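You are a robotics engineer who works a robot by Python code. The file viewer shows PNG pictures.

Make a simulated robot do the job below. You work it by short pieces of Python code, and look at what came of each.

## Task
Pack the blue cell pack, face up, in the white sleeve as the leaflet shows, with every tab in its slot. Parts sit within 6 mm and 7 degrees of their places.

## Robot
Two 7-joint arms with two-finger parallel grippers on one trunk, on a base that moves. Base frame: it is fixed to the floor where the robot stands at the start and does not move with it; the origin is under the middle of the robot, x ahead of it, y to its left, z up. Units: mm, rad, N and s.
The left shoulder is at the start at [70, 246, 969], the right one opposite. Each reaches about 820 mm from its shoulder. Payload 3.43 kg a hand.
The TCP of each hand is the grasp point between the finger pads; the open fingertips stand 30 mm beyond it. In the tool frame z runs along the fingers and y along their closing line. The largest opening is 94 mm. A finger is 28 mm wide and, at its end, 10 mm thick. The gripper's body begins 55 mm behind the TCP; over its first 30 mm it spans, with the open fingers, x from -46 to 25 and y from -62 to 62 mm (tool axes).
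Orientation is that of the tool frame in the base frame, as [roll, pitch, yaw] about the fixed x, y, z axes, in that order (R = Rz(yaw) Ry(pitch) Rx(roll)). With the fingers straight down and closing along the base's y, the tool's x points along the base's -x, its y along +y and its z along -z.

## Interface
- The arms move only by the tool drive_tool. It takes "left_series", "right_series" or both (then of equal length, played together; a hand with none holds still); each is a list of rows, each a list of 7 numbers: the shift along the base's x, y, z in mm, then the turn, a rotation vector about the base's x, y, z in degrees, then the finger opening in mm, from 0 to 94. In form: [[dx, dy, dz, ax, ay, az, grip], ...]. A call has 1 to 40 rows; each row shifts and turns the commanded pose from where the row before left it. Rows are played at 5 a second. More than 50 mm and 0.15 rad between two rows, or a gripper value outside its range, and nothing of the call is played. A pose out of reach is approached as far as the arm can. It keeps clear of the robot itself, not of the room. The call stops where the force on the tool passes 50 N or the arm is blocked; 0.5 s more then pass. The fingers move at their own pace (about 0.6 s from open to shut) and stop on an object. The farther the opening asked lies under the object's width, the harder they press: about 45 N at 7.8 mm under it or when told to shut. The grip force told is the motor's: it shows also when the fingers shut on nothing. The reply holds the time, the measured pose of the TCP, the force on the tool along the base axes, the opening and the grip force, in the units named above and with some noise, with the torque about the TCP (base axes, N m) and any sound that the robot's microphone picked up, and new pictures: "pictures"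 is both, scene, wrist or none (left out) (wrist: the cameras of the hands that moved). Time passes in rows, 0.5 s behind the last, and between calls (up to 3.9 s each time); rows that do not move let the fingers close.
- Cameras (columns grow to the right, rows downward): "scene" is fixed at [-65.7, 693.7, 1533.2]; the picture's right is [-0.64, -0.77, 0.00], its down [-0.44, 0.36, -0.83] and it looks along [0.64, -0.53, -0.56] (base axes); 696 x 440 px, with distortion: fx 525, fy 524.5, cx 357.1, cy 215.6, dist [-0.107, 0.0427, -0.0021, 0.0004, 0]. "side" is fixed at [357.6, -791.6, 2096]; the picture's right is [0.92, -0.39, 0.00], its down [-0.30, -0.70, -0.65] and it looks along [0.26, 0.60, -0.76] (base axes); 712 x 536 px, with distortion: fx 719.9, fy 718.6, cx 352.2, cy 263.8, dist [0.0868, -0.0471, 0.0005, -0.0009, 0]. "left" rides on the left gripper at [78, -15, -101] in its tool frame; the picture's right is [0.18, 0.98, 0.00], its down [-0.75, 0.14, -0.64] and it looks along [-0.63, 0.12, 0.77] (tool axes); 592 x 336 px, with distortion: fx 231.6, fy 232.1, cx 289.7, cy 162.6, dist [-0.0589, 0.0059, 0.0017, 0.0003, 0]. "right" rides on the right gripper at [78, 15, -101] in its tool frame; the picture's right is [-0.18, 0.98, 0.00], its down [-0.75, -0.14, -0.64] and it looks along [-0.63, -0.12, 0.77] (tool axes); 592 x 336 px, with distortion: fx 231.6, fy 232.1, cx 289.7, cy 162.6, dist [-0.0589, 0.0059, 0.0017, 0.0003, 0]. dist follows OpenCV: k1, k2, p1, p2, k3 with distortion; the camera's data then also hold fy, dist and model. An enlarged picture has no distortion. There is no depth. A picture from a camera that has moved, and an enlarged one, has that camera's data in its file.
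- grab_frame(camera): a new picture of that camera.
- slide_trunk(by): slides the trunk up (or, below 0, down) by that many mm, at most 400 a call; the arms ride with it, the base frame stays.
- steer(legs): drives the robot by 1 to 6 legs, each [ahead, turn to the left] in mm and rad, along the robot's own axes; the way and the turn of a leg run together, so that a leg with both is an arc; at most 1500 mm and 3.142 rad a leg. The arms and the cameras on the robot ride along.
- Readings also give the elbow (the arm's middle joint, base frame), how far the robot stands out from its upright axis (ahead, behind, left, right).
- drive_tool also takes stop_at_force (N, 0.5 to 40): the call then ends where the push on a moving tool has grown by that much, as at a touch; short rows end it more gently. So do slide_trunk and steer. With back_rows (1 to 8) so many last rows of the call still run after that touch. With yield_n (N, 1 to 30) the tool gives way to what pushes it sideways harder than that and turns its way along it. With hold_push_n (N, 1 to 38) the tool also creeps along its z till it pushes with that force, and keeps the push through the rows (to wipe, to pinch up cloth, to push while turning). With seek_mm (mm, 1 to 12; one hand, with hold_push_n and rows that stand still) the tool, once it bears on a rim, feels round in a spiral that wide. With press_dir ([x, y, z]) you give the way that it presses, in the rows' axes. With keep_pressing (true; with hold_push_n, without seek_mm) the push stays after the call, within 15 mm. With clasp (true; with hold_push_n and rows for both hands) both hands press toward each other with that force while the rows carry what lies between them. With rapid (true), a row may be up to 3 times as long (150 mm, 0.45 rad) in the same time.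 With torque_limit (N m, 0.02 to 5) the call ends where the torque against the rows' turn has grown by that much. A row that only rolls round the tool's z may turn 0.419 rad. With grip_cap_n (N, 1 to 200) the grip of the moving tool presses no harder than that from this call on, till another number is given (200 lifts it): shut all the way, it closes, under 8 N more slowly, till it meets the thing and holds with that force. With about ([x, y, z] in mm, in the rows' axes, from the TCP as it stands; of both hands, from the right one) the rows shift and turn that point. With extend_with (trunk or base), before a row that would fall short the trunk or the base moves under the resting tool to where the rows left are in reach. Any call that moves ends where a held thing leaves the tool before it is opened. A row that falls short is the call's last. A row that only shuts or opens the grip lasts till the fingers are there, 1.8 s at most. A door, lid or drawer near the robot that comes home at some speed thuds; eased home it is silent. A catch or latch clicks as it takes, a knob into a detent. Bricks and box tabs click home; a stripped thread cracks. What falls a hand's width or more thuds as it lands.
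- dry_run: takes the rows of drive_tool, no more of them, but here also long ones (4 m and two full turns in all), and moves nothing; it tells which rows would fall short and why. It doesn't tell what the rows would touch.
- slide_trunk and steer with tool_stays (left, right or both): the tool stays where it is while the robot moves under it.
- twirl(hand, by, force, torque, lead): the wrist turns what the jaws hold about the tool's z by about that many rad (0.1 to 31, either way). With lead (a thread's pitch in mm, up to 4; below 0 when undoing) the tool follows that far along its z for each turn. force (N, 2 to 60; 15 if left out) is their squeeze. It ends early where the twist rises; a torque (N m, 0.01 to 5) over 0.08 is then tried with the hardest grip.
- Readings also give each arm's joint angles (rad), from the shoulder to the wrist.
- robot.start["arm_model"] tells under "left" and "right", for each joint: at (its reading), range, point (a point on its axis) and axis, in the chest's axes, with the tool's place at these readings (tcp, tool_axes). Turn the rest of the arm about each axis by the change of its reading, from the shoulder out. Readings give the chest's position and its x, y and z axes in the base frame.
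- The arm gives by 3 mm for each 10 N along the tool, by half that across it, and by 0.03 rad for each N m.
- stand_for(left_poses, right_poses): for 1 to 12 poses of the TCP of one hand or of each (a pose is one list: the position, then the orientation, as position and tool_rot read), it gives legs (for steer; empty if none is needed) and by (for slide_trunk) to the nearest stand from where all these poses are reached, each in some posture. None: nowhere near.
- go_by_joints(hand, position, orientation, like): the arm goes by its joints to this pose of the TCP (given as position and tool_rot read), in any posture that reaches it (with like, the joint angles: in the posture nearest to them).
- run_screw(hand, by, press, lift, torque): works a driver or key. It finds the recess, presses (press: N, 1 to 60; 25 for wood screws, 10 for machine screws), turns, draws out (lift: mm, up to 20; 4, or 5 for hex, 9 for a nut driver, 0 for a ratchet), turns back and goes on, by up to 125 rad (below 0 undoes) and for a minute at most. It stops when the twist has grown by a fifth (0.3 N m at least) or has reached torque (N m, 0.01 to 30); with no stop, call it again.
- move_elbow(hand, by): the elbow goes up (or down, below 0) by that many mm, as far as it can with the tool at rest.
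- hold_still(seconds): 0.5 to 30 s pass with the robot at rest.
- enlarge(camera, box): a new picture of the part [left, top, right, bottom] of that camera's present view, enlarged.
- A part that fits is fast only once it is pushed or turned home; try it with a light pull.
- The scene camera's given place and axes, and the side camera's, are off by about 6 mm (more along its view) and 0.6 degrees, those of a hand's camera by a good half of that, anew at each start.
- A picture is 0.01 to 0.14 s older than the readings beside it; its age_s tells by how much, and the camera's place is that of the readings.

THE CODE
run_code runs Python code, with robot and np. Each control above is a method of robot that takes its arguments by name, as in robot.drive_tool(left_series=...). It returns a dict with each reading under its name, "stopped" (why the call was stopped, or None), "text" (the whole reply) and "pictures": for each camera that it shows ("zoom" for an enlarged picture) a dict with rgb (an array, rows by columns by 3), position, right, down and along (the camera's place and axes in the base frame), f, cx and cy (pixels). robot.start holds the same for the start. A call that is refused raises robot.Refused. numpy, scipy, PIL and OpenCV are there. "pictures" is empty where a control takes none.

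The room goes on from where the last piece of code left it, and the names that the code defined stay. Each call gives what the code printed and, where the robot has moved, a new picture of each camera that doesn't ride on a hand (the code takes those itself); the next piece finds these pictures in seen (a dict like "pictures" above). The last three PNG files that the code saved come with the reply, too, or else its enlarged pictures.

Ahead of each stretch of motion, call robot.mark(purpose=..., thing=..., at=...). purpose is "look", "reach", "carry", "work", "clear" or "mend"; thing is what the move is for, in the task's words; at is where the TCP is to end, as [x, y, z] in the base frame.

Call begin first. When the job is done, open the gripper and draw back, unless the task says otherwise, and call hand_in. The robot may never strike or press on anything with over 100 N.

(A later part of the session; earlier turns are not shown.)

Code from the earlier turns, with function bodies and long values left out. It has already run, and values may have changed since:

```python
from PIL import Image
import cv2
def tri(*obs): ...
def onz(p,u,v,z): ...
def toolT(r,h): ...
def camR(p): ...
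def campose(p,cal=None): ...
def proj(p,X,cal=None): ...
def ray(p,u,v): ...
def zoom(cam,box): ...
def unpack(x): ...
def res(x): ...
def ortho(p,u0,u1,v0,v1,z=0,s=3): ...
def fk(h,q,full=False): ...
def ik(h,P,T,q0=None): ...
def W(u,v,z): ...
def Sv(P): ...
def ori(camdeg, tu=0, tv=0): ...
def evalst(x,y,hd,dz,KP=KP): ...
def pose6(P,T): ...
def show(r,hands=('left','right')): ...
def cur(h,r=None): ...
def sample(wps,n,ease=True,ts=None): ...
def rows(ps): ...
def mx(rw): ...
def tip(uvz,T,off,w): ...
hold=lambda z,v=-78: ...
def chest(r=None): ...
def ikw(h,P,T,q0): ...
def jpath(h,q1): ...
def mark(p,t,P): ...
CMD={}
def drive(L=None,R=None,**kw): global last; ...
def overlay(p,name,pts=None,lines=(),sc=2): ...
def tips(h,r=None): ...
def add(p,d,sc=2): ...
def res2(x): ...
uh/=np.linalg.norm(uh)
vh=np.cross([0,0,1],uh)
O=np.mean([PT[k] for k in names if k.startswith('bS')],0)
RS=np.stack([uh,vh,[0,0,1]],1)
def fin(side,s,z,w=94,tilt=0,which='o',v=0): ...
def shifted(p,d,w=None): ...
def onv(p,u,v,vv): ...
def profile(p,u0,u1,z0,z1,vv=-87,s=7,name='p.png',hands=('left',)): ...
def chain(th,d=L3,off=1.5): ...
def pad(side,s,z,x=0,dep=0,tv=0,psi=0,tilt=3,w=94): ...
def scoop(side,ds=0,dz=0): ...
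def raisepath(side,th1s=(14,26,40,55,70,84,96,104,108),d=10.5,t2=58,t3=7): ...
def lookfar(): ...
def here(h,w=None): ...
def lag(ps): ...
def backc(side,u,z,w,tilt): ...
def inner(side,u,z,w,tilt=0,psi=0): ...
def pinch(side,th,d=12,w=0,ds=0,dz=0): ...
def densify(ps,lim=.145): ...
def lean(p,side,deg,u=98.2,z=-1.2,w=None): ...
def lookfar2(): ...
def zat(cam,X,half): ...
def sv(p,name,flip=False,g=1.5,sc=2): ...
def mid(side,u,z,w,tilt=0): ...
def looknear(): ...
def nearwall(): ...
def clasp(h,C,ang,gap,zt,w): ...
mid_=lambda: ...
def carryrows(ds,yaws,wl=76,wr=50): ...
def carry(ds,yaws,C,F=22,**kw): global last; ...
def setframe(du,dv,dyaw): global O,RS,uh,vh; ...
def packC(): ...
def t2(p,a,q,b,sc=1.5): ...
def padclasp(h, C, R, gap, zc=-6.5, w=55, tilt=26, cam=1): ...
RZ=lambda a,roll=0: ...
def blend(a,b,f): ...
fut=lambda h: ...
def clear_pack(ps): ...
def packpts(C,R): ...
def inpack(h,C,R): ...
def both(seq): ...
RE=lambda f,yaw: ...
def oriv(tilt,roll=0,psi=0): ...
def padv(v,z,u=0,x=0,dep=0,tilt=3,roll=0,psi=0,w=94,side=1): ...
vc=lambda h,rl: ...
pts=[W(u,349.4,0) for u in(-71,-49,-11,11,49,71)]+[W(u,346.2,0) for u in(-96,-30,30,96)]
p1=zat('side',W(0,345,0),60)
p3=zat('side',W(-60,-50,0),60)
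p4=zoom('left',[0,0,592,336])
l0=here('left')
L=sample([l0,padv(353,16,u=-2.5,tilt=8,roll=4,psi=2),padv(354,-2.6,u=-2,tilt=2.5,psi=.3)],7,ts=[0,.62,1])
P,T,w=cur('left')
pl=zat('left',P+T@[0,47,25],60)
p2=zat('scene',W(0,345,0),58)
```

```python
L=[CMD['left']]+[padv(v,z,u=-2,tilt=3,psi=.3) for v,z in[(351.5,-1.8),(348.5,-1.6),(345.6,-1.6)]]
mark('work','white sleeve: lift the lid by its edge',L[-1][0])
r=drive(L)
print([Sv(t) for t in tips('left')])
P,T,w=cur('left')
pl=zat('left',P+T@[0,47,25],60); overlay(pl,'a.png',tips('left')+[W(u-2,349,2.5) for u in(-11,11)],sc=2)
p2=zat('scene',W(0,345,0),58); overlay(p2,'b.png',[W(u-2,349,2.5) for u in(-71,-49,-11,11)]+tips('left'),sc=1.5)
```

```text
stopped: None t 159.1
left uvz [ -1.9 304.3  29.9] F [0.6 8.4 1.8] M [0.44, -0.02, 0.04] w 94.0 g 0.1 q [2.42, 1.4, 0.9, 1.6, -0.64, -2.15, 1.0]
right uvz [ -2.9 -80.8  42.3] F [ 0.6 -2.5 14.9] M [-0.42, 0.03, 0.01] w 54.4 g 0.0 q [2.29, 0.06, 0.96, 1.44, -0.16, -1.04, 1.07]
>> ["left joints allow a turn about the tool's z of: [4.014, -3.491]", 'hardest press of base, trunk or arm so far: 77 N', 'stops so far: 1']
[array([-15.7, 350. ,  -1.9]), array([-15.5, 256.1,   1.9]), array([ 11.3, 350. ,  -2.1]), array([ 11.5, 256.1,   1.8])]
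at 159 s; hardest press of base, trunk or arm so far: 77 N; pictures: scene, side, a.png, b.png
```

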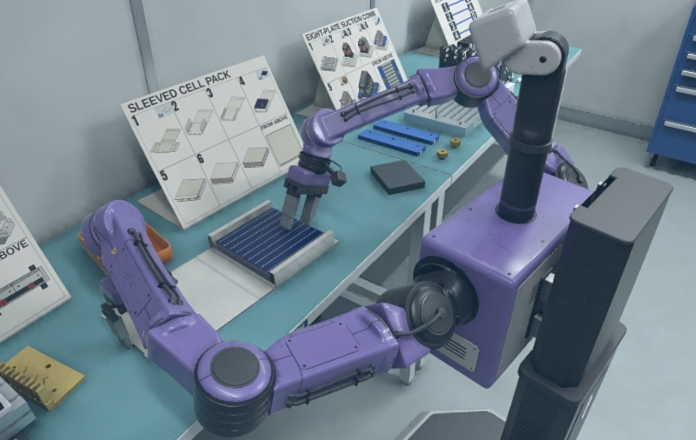

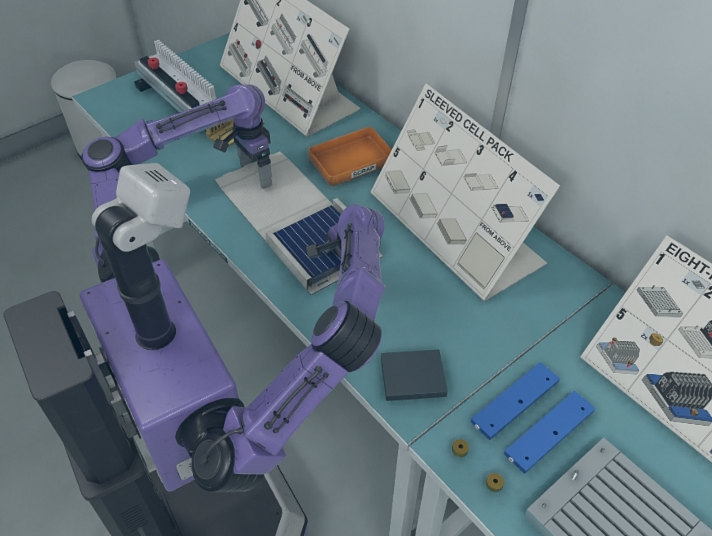

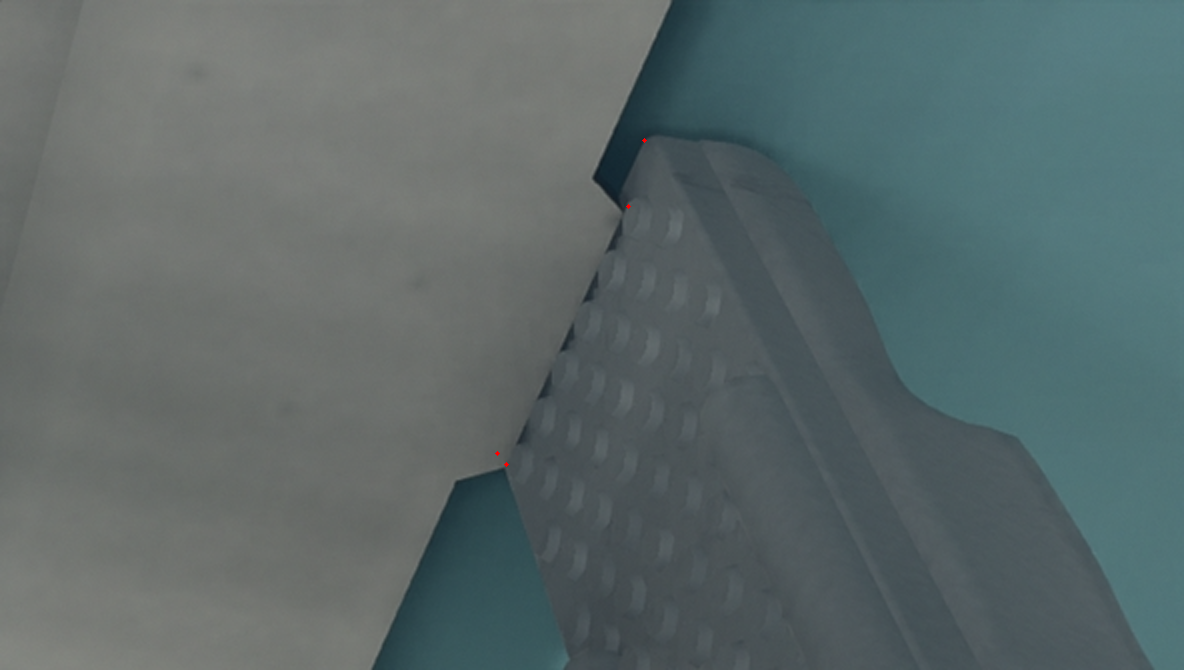

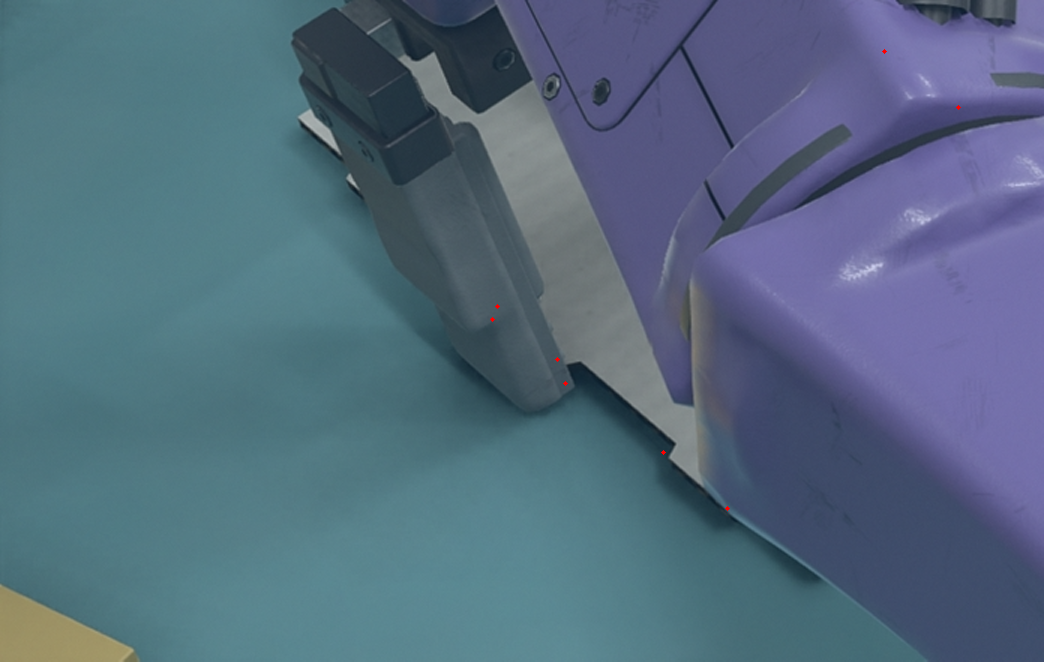

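```python
A=[(345.6,2.3,7),(345.3,5.5,12),(344.7,9,17.5),(343.8,13,23),(342.5,17,28.5),(340.8,21,34),(338.3,25,38.5),(335,29,41.5),(331,33,43)]
L=[CMD['left']]+[padv(v,z,u=-2,dep=1.5,tilt=t,psi=.3) for v,z,t in A]
print(mx(rows(L)),robot.dry_run(left_series=rows(L))['text'])
mark('work','white sleeve: lift the lid by its edge',L[-1][0])
r=drive(L)
print([Sv(t) for t in tips('left')])
P,T,w=cur('left')
pl=zat('left',P+T@[0,47,25],100); overlay(pl,'a.png',tips('left'),sc=2)
p1=zat('side',W(0,240,20),100); sv(p1,'b.png',g=1.1,sc=1.5)
```

```text
(np.float64(8.0), np.float64(0.096)) every row is in reach
stopped: None t 161.3
left uvz [ -1.5 317.1  84.2] F [ 1.   0.6 -0.7] M [0.07, -0.0, 0.01] w 94.0 g 0.0 q [2.39, 1.37, 0.88, 1.16, 0.11, -2.29, 0.82]
right uvz [ -2.9 -81.2  42.3] F [-0.3 -1.3 15.1] M [-0.37, 0.03, 0.04] w 54.6 g 0.0 q [2.29, 0.06, 0.96, 1.44, -0.16, -1.04, 1.07]
>> ["left joints allow a turn about the tool's z of: [4.014, -2.967]", 'hardest press of base, trunk or arm so far: 77 N', 'stops so far: 1']
[array([-15. , 331.1,  30.2]), array([-14.9, 262.1,  94.1]), array([ 12. , 331.2,  30.3]), array([ 12.1, 262.2,  94.1])]
at 161 s; hardest press of base, trunk or arm so far: 77 N; pictures: scene, side, a.png, b.png
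```

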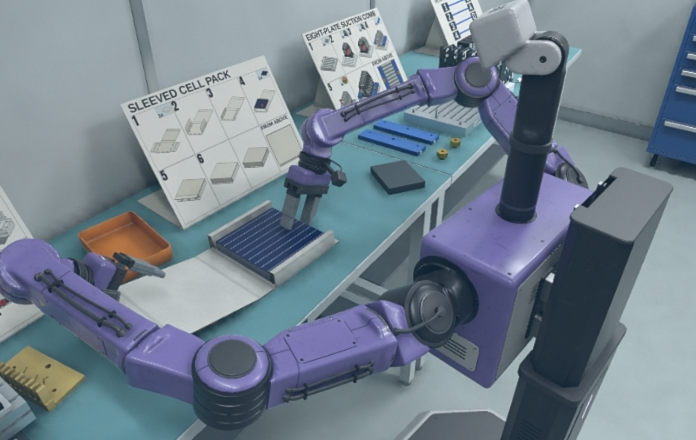

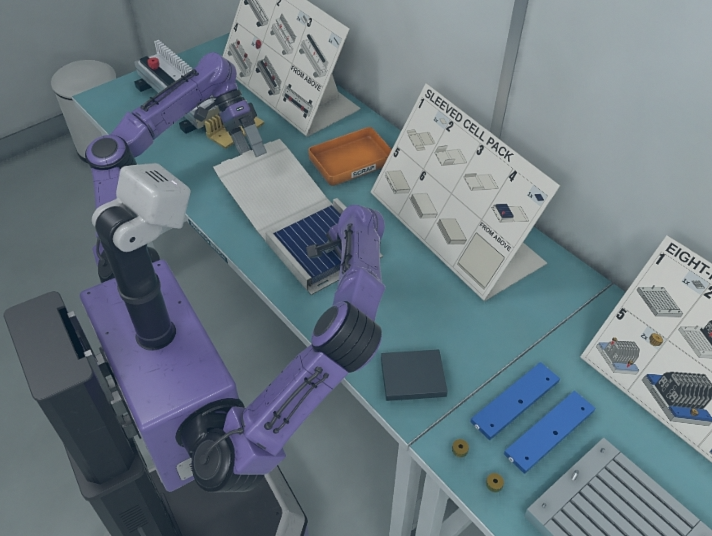

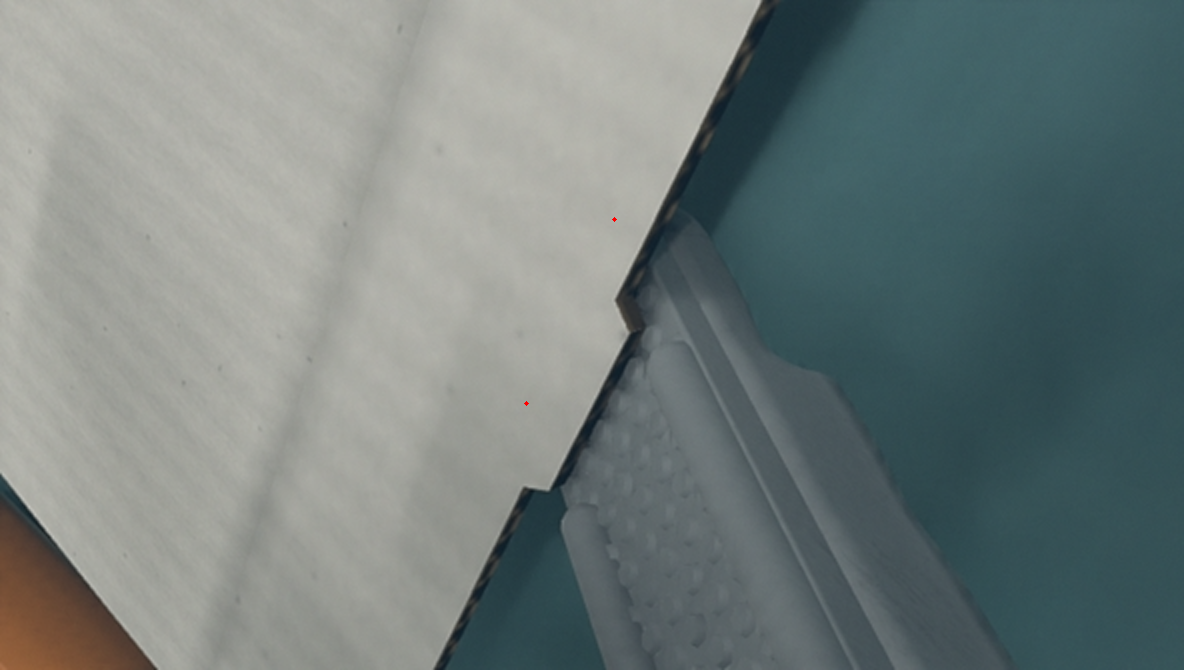

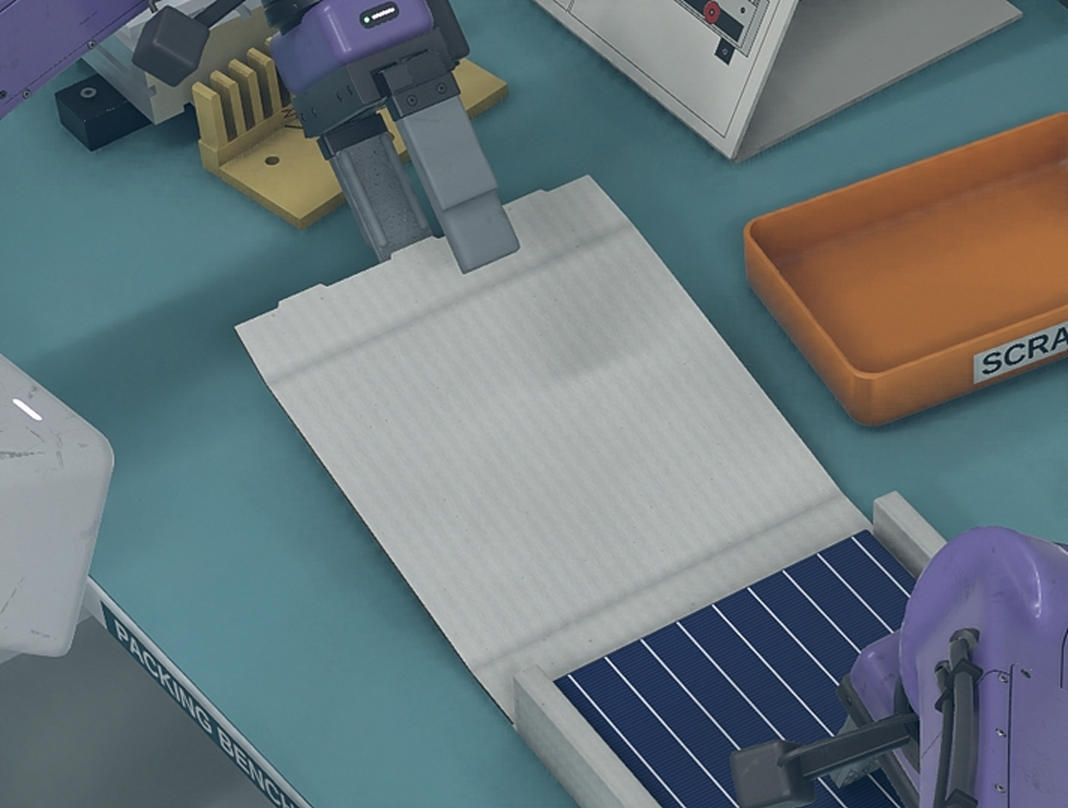

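```python
HA=np.array([91,-1.2]); HB=np.array([91,36.4])
cs=lambda a:np.array([np.cos(np.radians(a)),np.sin(np.radians(a))])
wp=[HA+257*cs(a)-np.array([13.6,14.6]) for a in(20,30,40)]+[HA+r_*cs(a) for a,r_ in[(50,229),(60,222),(72,216),(84,212),(97,208)]]
L=sample([CMD['left']]+[padv(v,z,u=-1.5,tilt=43,psi=.3) for v,z in wp],16)
print(mx(rows(L)),robot.dry_run(left_series=rows(L))['text'])
mark('work','white sleeve: fold the lid over',L[-1][0])
r=drive(L)
print([Sv(t) for t in tips('left')])
p2=zat('scene',W(-60,100,110),130); sv(p2,'a.png',g=1.0,sc=1.5)
p1=zat('side',W(-40,90,100),120); sv(p1,'b.png',g=1.1,sc=1.5)
```

```text
(np.float64(31.8), np.float64(0.0)) every row is in reach
stopped: None t 165.5
left uvz [ -2.5  53.9 258.4] F [-1.1  0.8 -0.2] M [0.06, -0.0, 0.03] w 94.0 g 0.2 q [2.58, 0.99, 1.02, 1.47, 0.14, -1.86, 1.21]
right uvz [ -2.  -83.5  42. ] F [-0.6 -2.2 12.4] M [-0.38, 0.08, 0.0] w 54.5 g 0.1 q [2.29, 0.06, 0.96, 1.44, -0.15, -1.05, 1.08]
>> ["left joints allow a turn about the tool's z of: [4.887, -2.094]", 'hardest press of base, trunk or arm so far: 77 N', 'stops so far: 1']
[array([-16. ,  68. , 204.4]), array([-15.8,  -1. , 268.3]), array([ 11. ,  68. , 204.5]), array([ 11.2,  -1. , 268.3])]
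at 165 s; hardest press of base, trunk or arm so far: 77 N; pictures: scene, side, a.png, b.png
```

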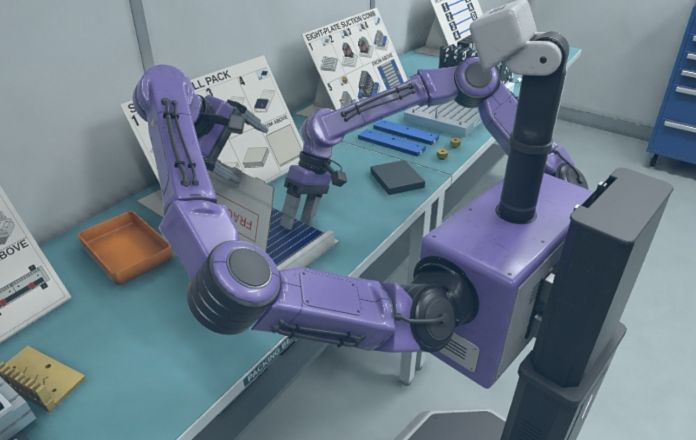

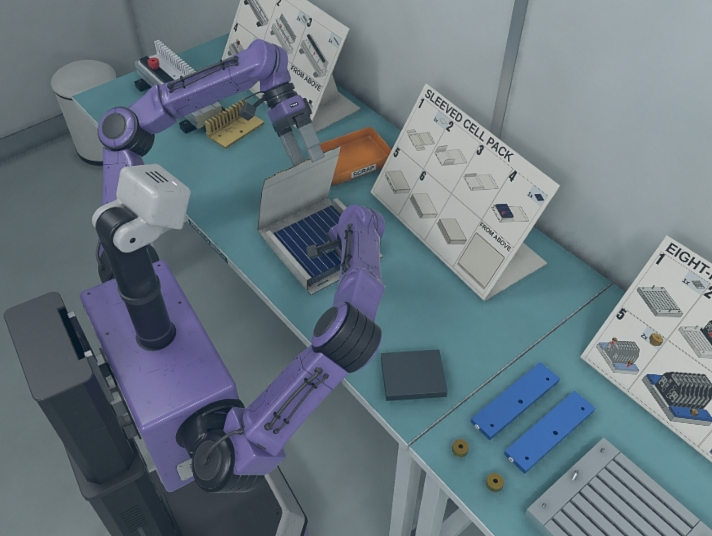

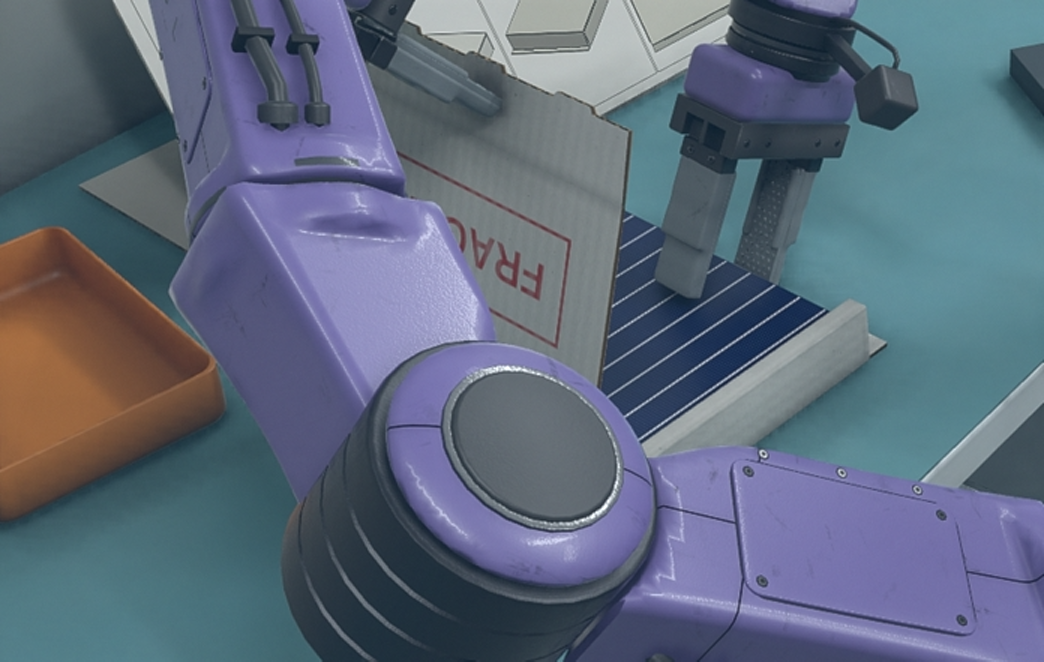

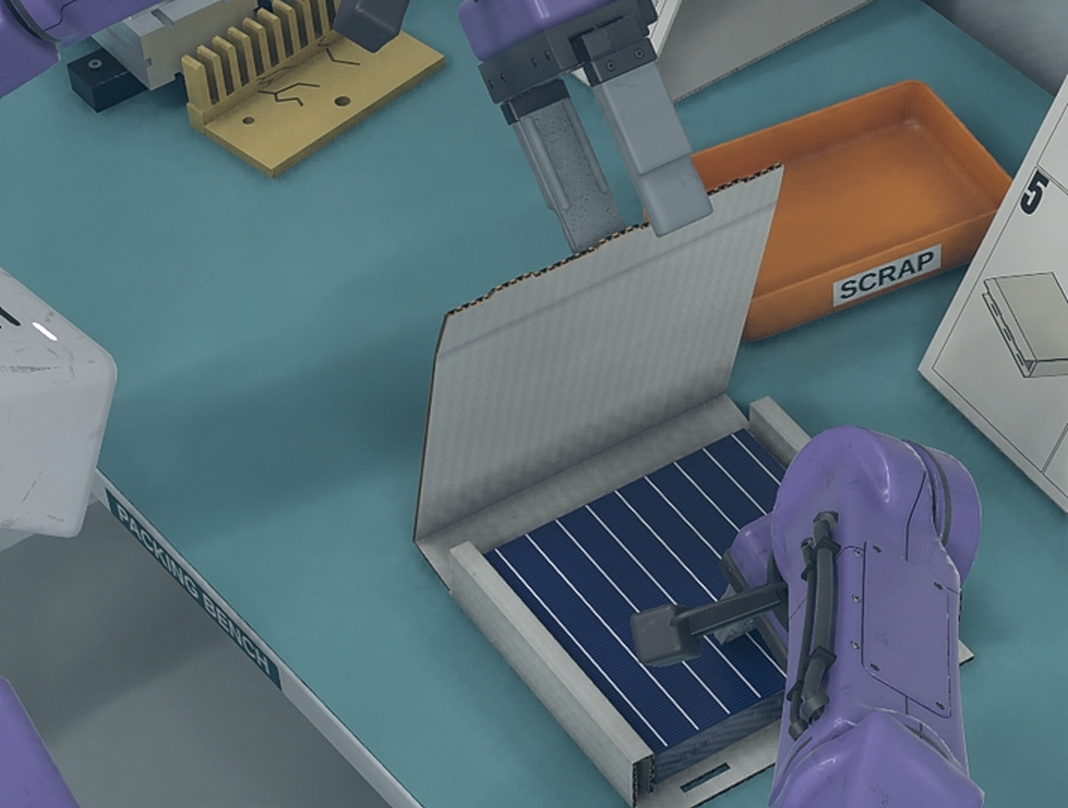

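```python
def onu(p,a,uu,sc=1.5):
    o,d=ray(p,(a[0]+.5)/sc-.5,(a[1]+.5)/sc-.5); o=Sv(o); d=d@RS; return o+d*(uu-o[0])/d[0]
print('edge',t2(p2,(630,131),p1,(446,315)),onu(p1,(446,315),-96.5))
print('C',t2(p2,(625,201),p1,(438,358)),onu(p1,(438,358),-100))
print('B',onu(p1,(416,541),-100),onu(p1,(724,392),98))
print('A',onu(p1,(449,591),-100))
p3=zat('side',W(-40,10,0),85); overlay(p3,'a.png',[W(u,v,0) for u in(-73.8,-46.2) for v in(-89.3,-93.7)]+[W(-99,-103.4,0),W(99,-103.4,0)]+[W(u,v,22.4) for u in(-83,83) for v in(-83,83)],sc=2)
pr=zoom('right',[0,0,592,336]); sv(pr,'b.png',g=1.3)
pl=zoom('left',[0,0,592,336]); sv(pl,'c.png',g=1.3,sc=1.5)
```

```text
edge (array([-96.6,  62.2, 213.6]), [0.1, 0.1]) [-96.5  62.5 213.2]
C (array([-99. ,  70.6, 181.6]), [0.8, 0.8]) [-100.    69.6  181.8]
B [-100.   124.6    6.9] [ 98.  128.8   4.2]
A [-100.    91.7   -2.8]
at 165 s; hardest press of base, trunk or arm so far: 77 N; pictures: a.png, b.png, c.png
```

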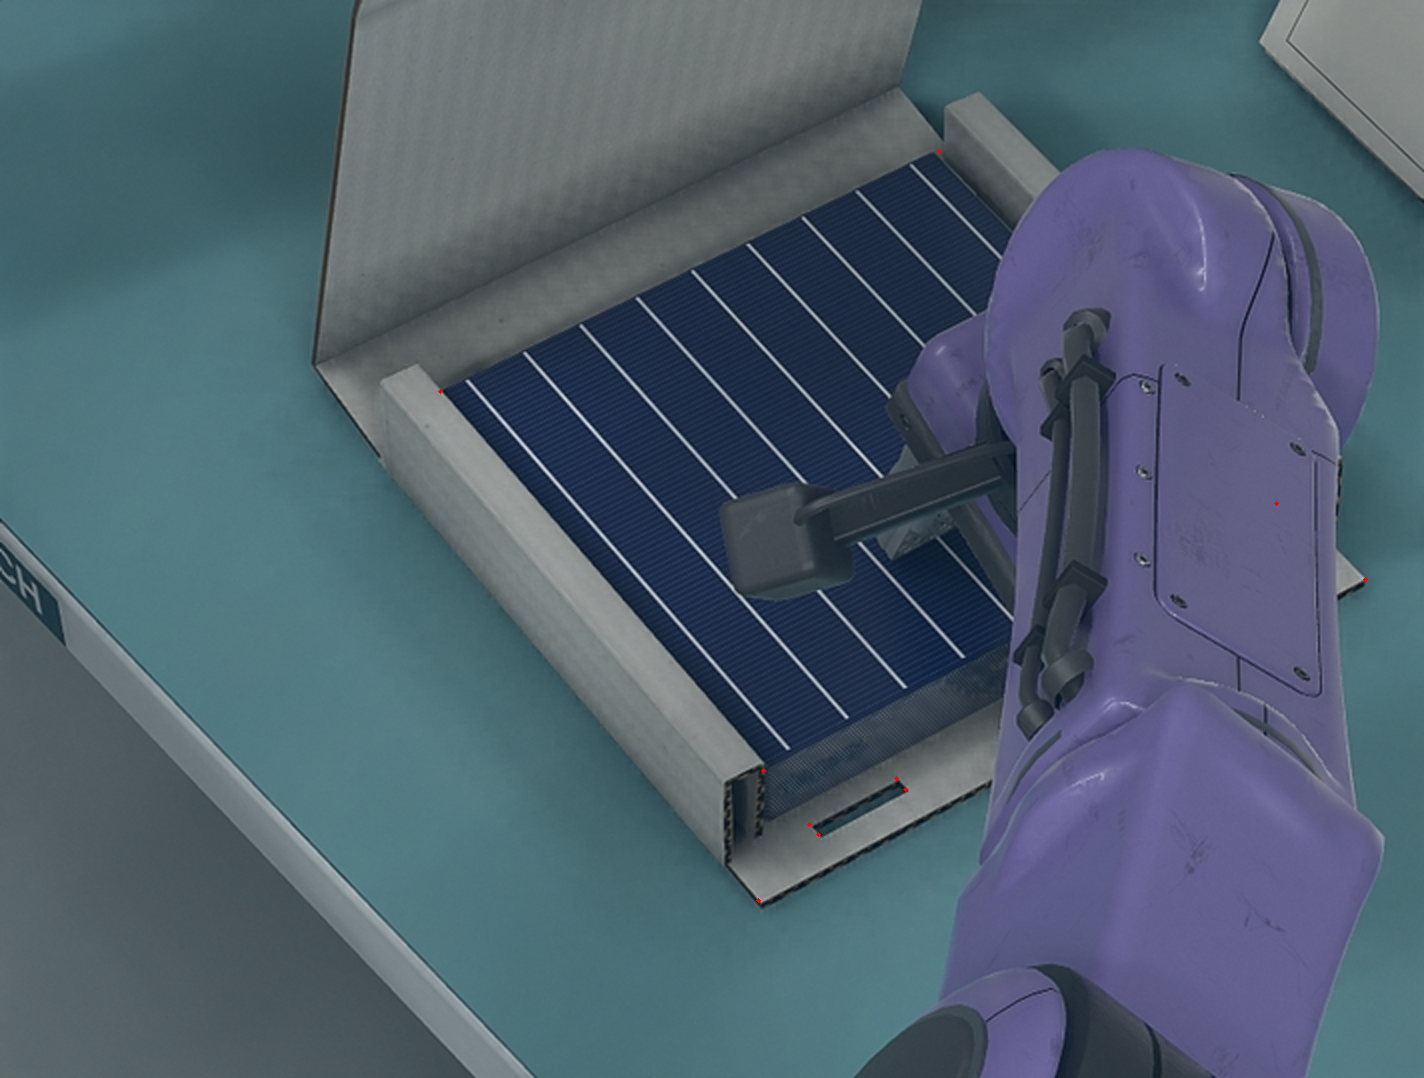

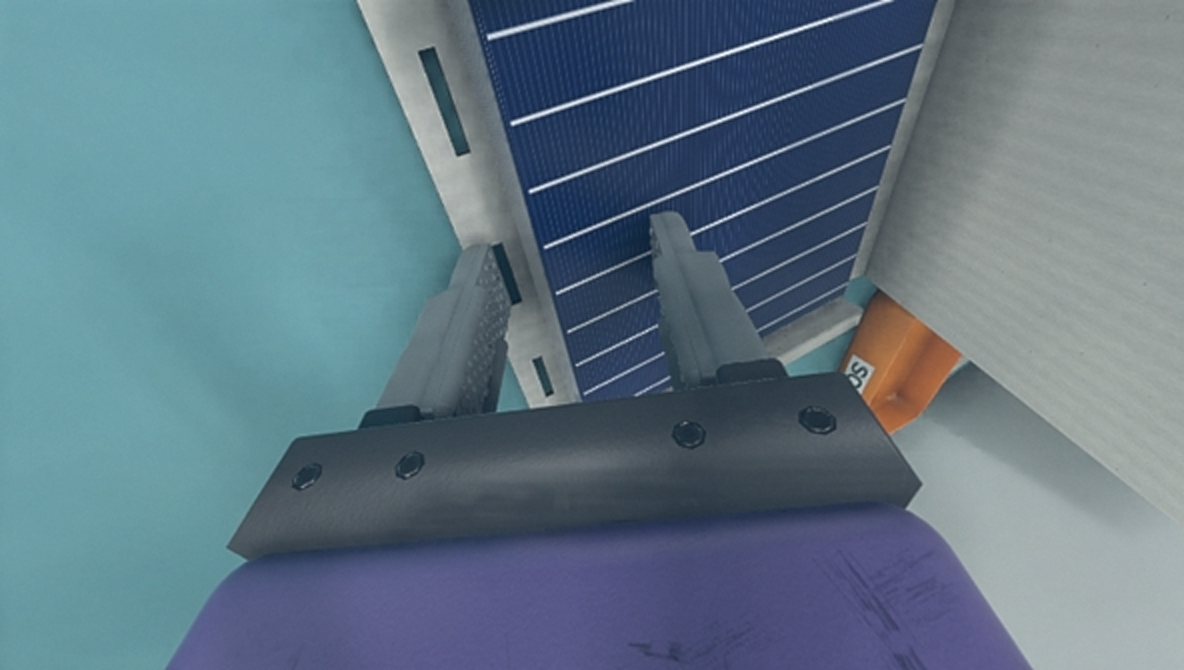

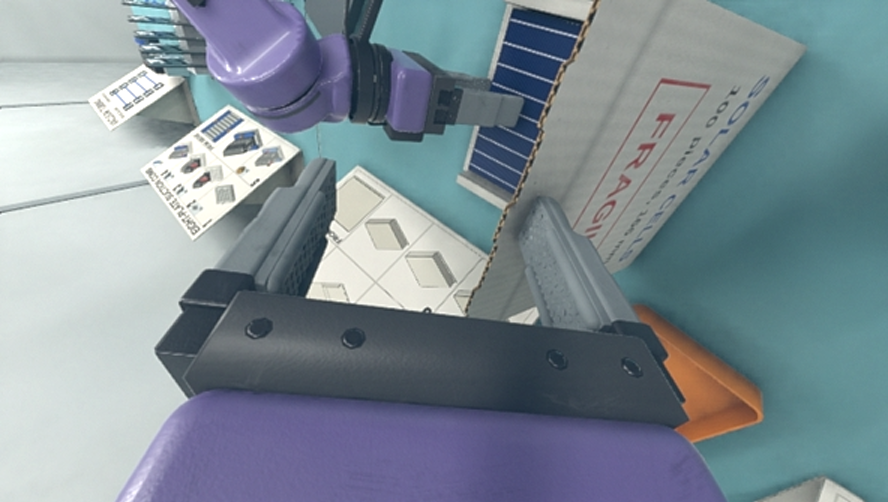

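```python
l0=here('left')
g=padv(84.5,197,u=-1.5,tilt=-6,psi=.3,w=14)
L=sample([l0,padv(74,197.5,u=-1.5,tilt=20,psi=.3,w=56),g],9)
L=lag(L); L[-1]=(g[0],g[1],14); L+=[(g[0],g[1],0)]
print(mx(rows(L)),robot.dry_run(left_series=rows(L))['text'])
mark('reach','white sleeve: lid flap',L[-1][0])
r=drive(L)
print([Sv(t) for t in tips('left')])
p2=zat('scene',W(-60,100,110),130); sv(p2,'a.png',g=1.0,sc=1.5)
p1=zat('side',W(-40,90,100),120); sv(p1,'b.png',g=1.1,sc=1.5)
pl=zoom('left',[150,50,450,220]); sv(pl,'c.png',g=1.2,sc=1.5)
```

```text
(np.float64(6.9), np.float64(0.135)) every row is in reach
stopped: None t 168.1
left uvz [ -1.   73.5 227.2] F [1.  1.2 0.3] M [0.2, 0.09, 0.05] w 2.1 g 45.1 q [2.7, 0.62, 0.81, 1.45, -0.0, -2.28, 1.44]
right uvz [ -2.  -83.5  41.9] F [ 0.6 -1.4 13. ] M [-0.39, 0.07, -0.02] w 54.5 g 0.0 q [2.29, 0.06, 0.96, 1.44, -0.15, -1.05, 1.08]
>> ["left joints allow a turn about the tool's z of: [5.061, -2.094]", 'hardest press of base, trunk or arm so far: 77 N', 'stops so far: 1']
[array([-14.5,  77.5, 197.4]), array([-14.5,  75.4, 197.2]), array([ 12.5,  77.6, 197.5]), array([ 12.5,  75.5, 197.2])]
at 168 s; hardest press of base, trunk or arm so far: 77 N; pictures: scene, side, a.png, b.png, c.png
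```

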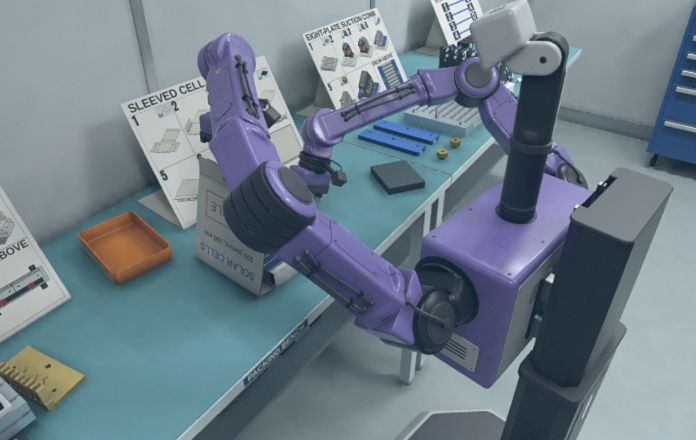

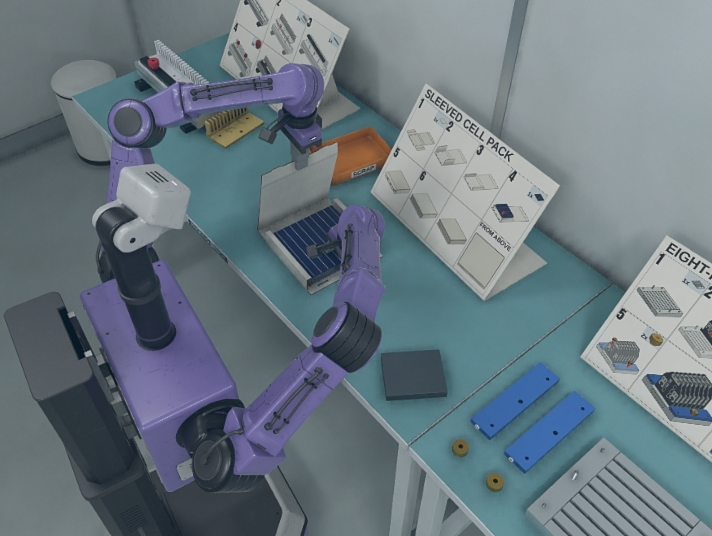

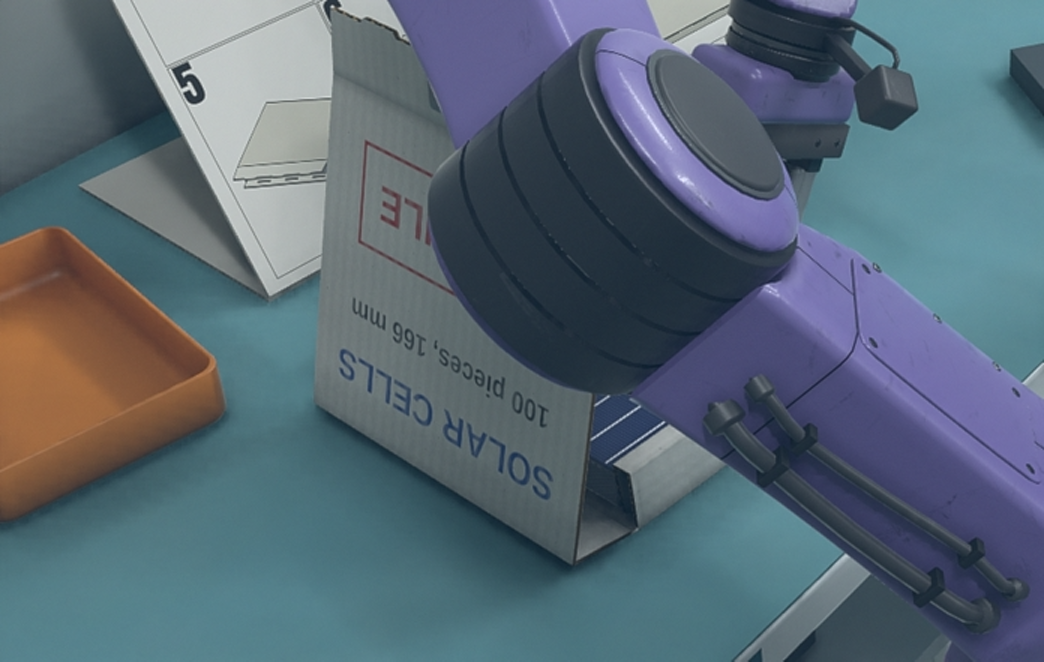

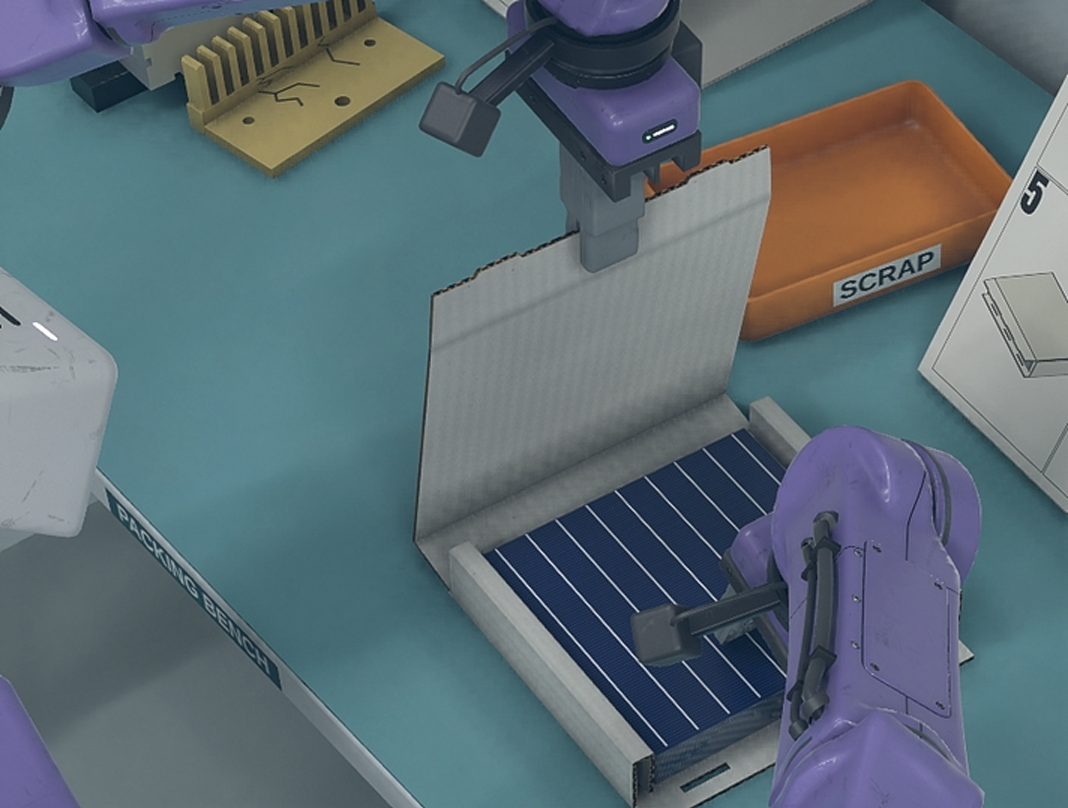

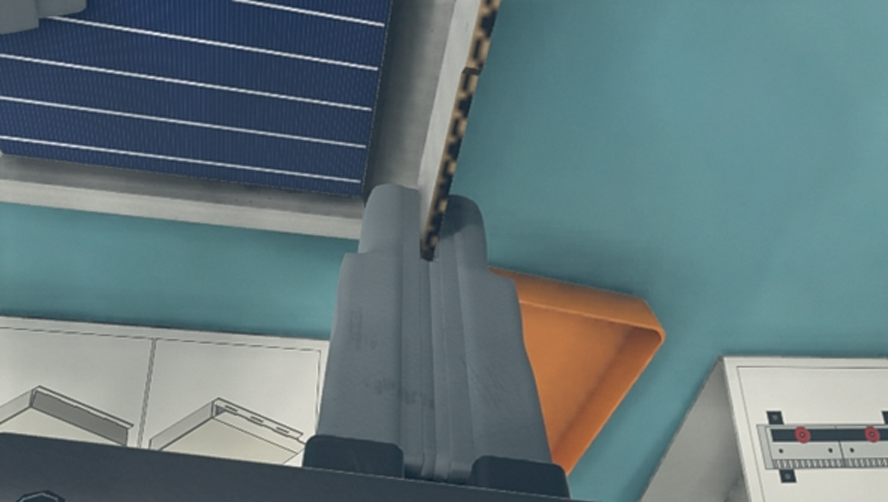

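```python
l0=here('left',0)
Cf=lambda a,d:HA+37.6*cs(a)+183*cs(d)
C0=Cf(10.5,105.7); print(C0)
off=l0[1].T@(W(-1,*C0)-l0[0]); print(off)
L=sample([l0]+[tip((-1,*Cf(a,d)),oriv(t,0,.2),off,0) for a,d,t in[(30,107,-8),(52,108.5,-10),(74,110,-12)]],6)
print(mx(rows(L)),robot.dry_run(left_series=rows(L))['text'])
mark('work','white sleeve: raise the back wall',L[-1][0])
r=drive(L)
print([Sv(t) for t in tips('left')])
p2=zat('scene',W(-60,100,90),110); sv(p2,'a.png',g=1.0,sc=1.5)
p1=zat('side',W(-40,70,110),120); sv(p1,'b.png',g=1.1,sc=1.5)
pl=zoom('left',[150,50,450,220]); sv(pl,'c.png',g=1.2,sc=1.5)
```

```text
[ 78.5 181.8]
[-0.   0.4 45.6]
(np.float64(12.0), np.float64(0.024)) every row is in reach
stopped: None t 169.9
left uvz [  0.6  29.  248.4] F [-1.6  5.2 -7.8] M [0.36, -0.27, -0.07] w 2.1 g 45.0 q [2.7, 0.42, 0.8, 1.34, 0.1, -2.37, 1.51]
right uvz [ -2.  -83.7  43.2] F [-0.5 -5.9 16.9] M [0.12, 0.16, 0.05] w 55.1 g 0.1 q [2.29, 0.07, 0.97, 1.45, -0.15, -1.04, 1.07]
>> ["left joints allow a turn about the tool's z of: [5.061, -2.269]", 'hardest press of base, trunk or arm so far: 77 N', 'stops so far: 1']
[array([-13. ,  36.5, 219.3]), array([-13. ,  34.4, 218.9]), array([ 14. ,  36.7, 219.3]), array([ 14. ,  34.6, 218.9])]
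at 170 s; hardest press of base, trunk or arm so far: 77 N; pictures: scene, side, a.png, b.png, c.png
```

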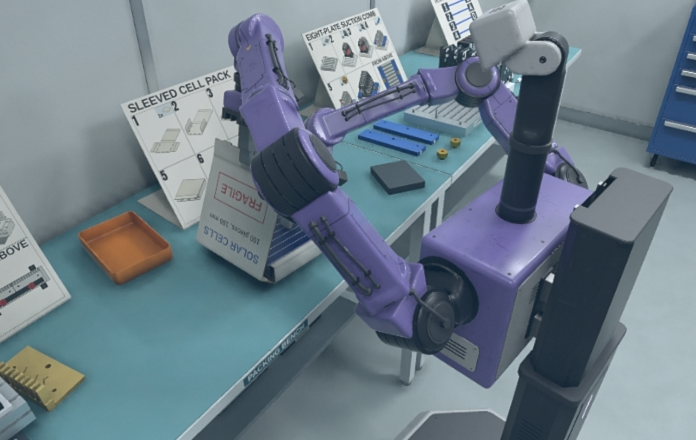

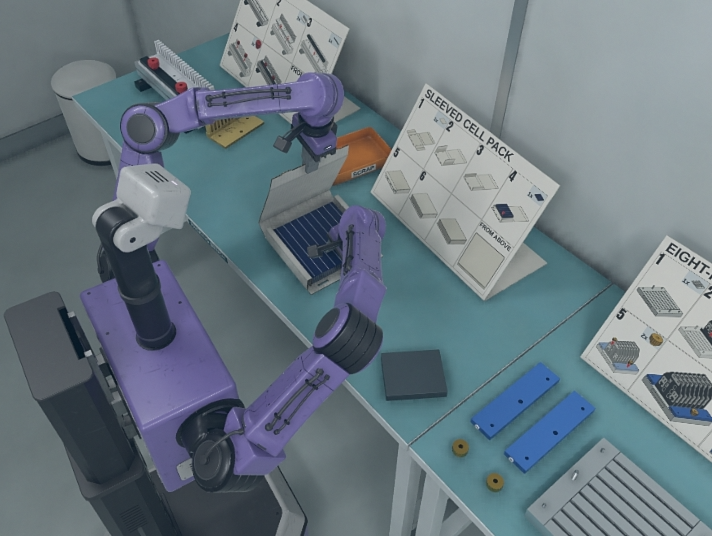

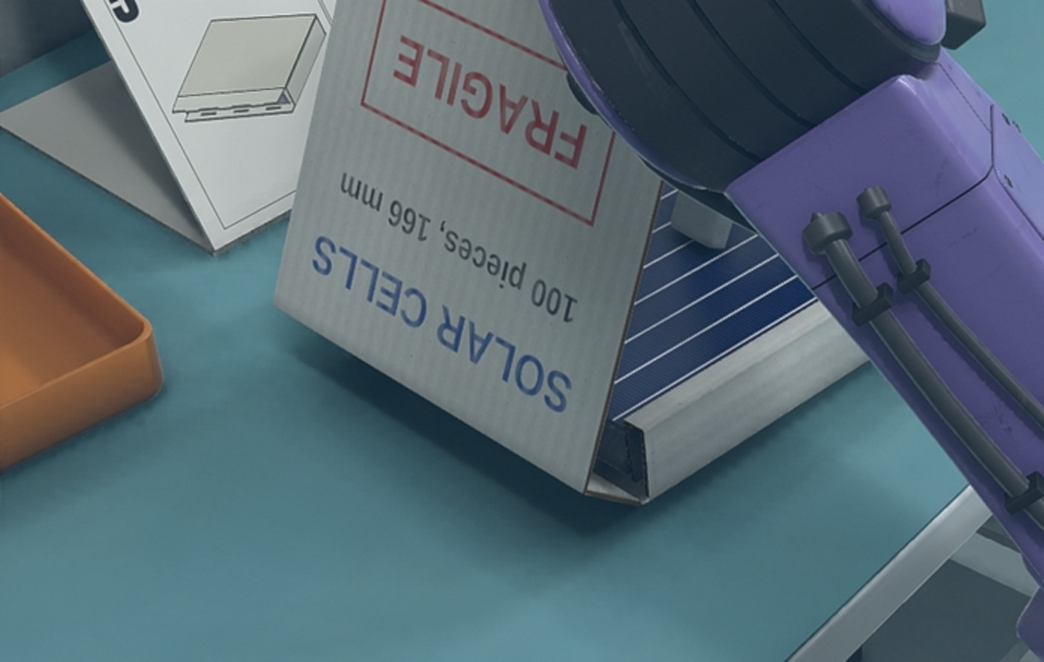

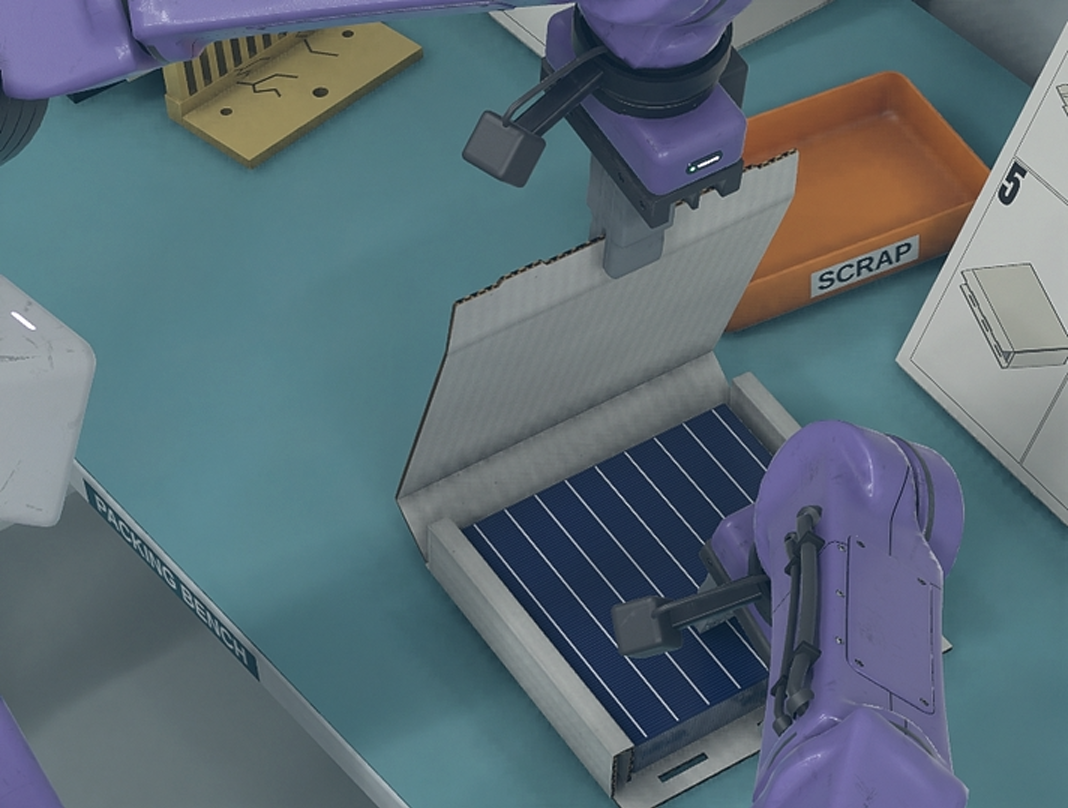

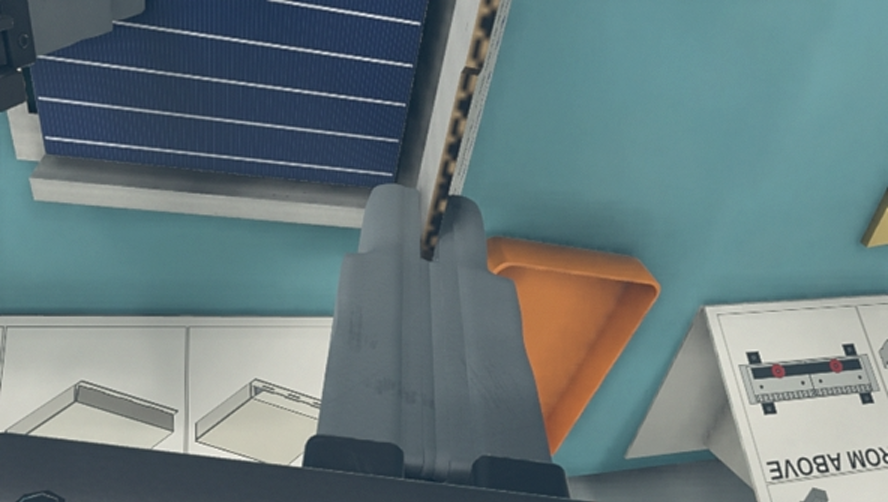

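```python
print('B',t2(p2,(584,492),p1,(397,499)),t2(p2,(275,303),p1,(711,352)))
print('A',t2(p2,(642,504),p1,(427,567)))
print('wall top',t2(p2,(642,430),p1,(428,524)))
print('C',onu(p1,(447,359),-100),'edge',onu(p1,(455,303),-96.5))
p3=zat('side',W(-40,10,0),85); overlay(p3,'a.png',[W(u,v,0) for u in(-73.8,-46.2) for v in(-89.3,-93.7)]+[W(-99,-103.4,0),W(99,-103.4,0)]+[W(u,v,22.4) for u in(-83,83) for v in(-83,83)],sc=2)
pr=zoom('right',[0,0,592,336]); sv(pr,'b.png',g=1.3)
p4=zat('scene',W(-100,100,15),58); profile(p4,0,1,0,1) if False else None
def prov(p,v0,v1,z0,z1,uu=-100,s=7,name='p.png',hands=(),g=1.3):
    V,Z=np.meshgrid(np.arange(v0,v1,1/s),np.arange(z1,z0,-1/s))
    m=proj(p,O+uu*uh+V[...,None]*vh+Z[...,None]*np.array([0,0,1.])).astype(np.float32)
    im=cv2.remap(p['rgb'],m[...,0],m[...,1],cv2.INTER_CUBIC); im=np.clip(im.astype(float)*g,0,255).astype(np.uint8); ov=im.copy()
    f=lambda v,z:(int(round((v-v0)*s)),int(round((z1-z)*s)))
    for v in range(int(np.ceil(v0/10))*10,v1,10): cv2.line(ov,f(v,z0),f(v,z1),(255,255,0),1)
    for z in range(int(np.ceil(z0/10))*10,z1,10): cv2.line(ov,f(v0,z),f(v1,z),(255,255,0),1)
    im=cv2.addWeighted(im,.78,ov,.22,0)
    for v in range(int(np.ceil(v0/10))*10,v1,10): cv2.putText(im,str(v),f(v-2,z0+1),0,.4,(255,255,255),1)
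    for z in range(int(np.ceil(z0/10))*10,z1,10): cv2.putText(im,str(z),f(v0,z),0,.4,(255,255,255),1)
    for h in hands:
        P,T,w=cur(h)
        for sg in(1,-1):
            q=[Sv(P+T@[0,sg*(w/2+y),z]) for y,z in((0,-55),(0,30),(10,30),(10,5),(15,3),(15,-55))]
            for a,b in zip(q[:-1],q[1:]): cv2.line(im,f(a[1],a[2]),f(b[1],b[2]),(255,0,0),1,cv2.LINE_AA)
    Image.fromarray(im).save(name)
prov(p4,50,150,-15,65,name='c.png',s=8)
```

```text
B (array([-99. , 117. ,  37.7]), [0.1, 0.1]) (array([ 97.6, 117.2,  37.6]), [0.5, 0.5])
A (array([-99.8,  88.8,  11.8]), [0.4, 0.4])
wall top (array([-98.7,  83.8,  47.6]), [0.1, 0.1])
C [-100.    37.1  200.6] edge [-96.5  29.3 240. ]
at 170 s; hardest press of base, trunk or arm so far: 77 N; pictures: a.png, b.png, c.png
```

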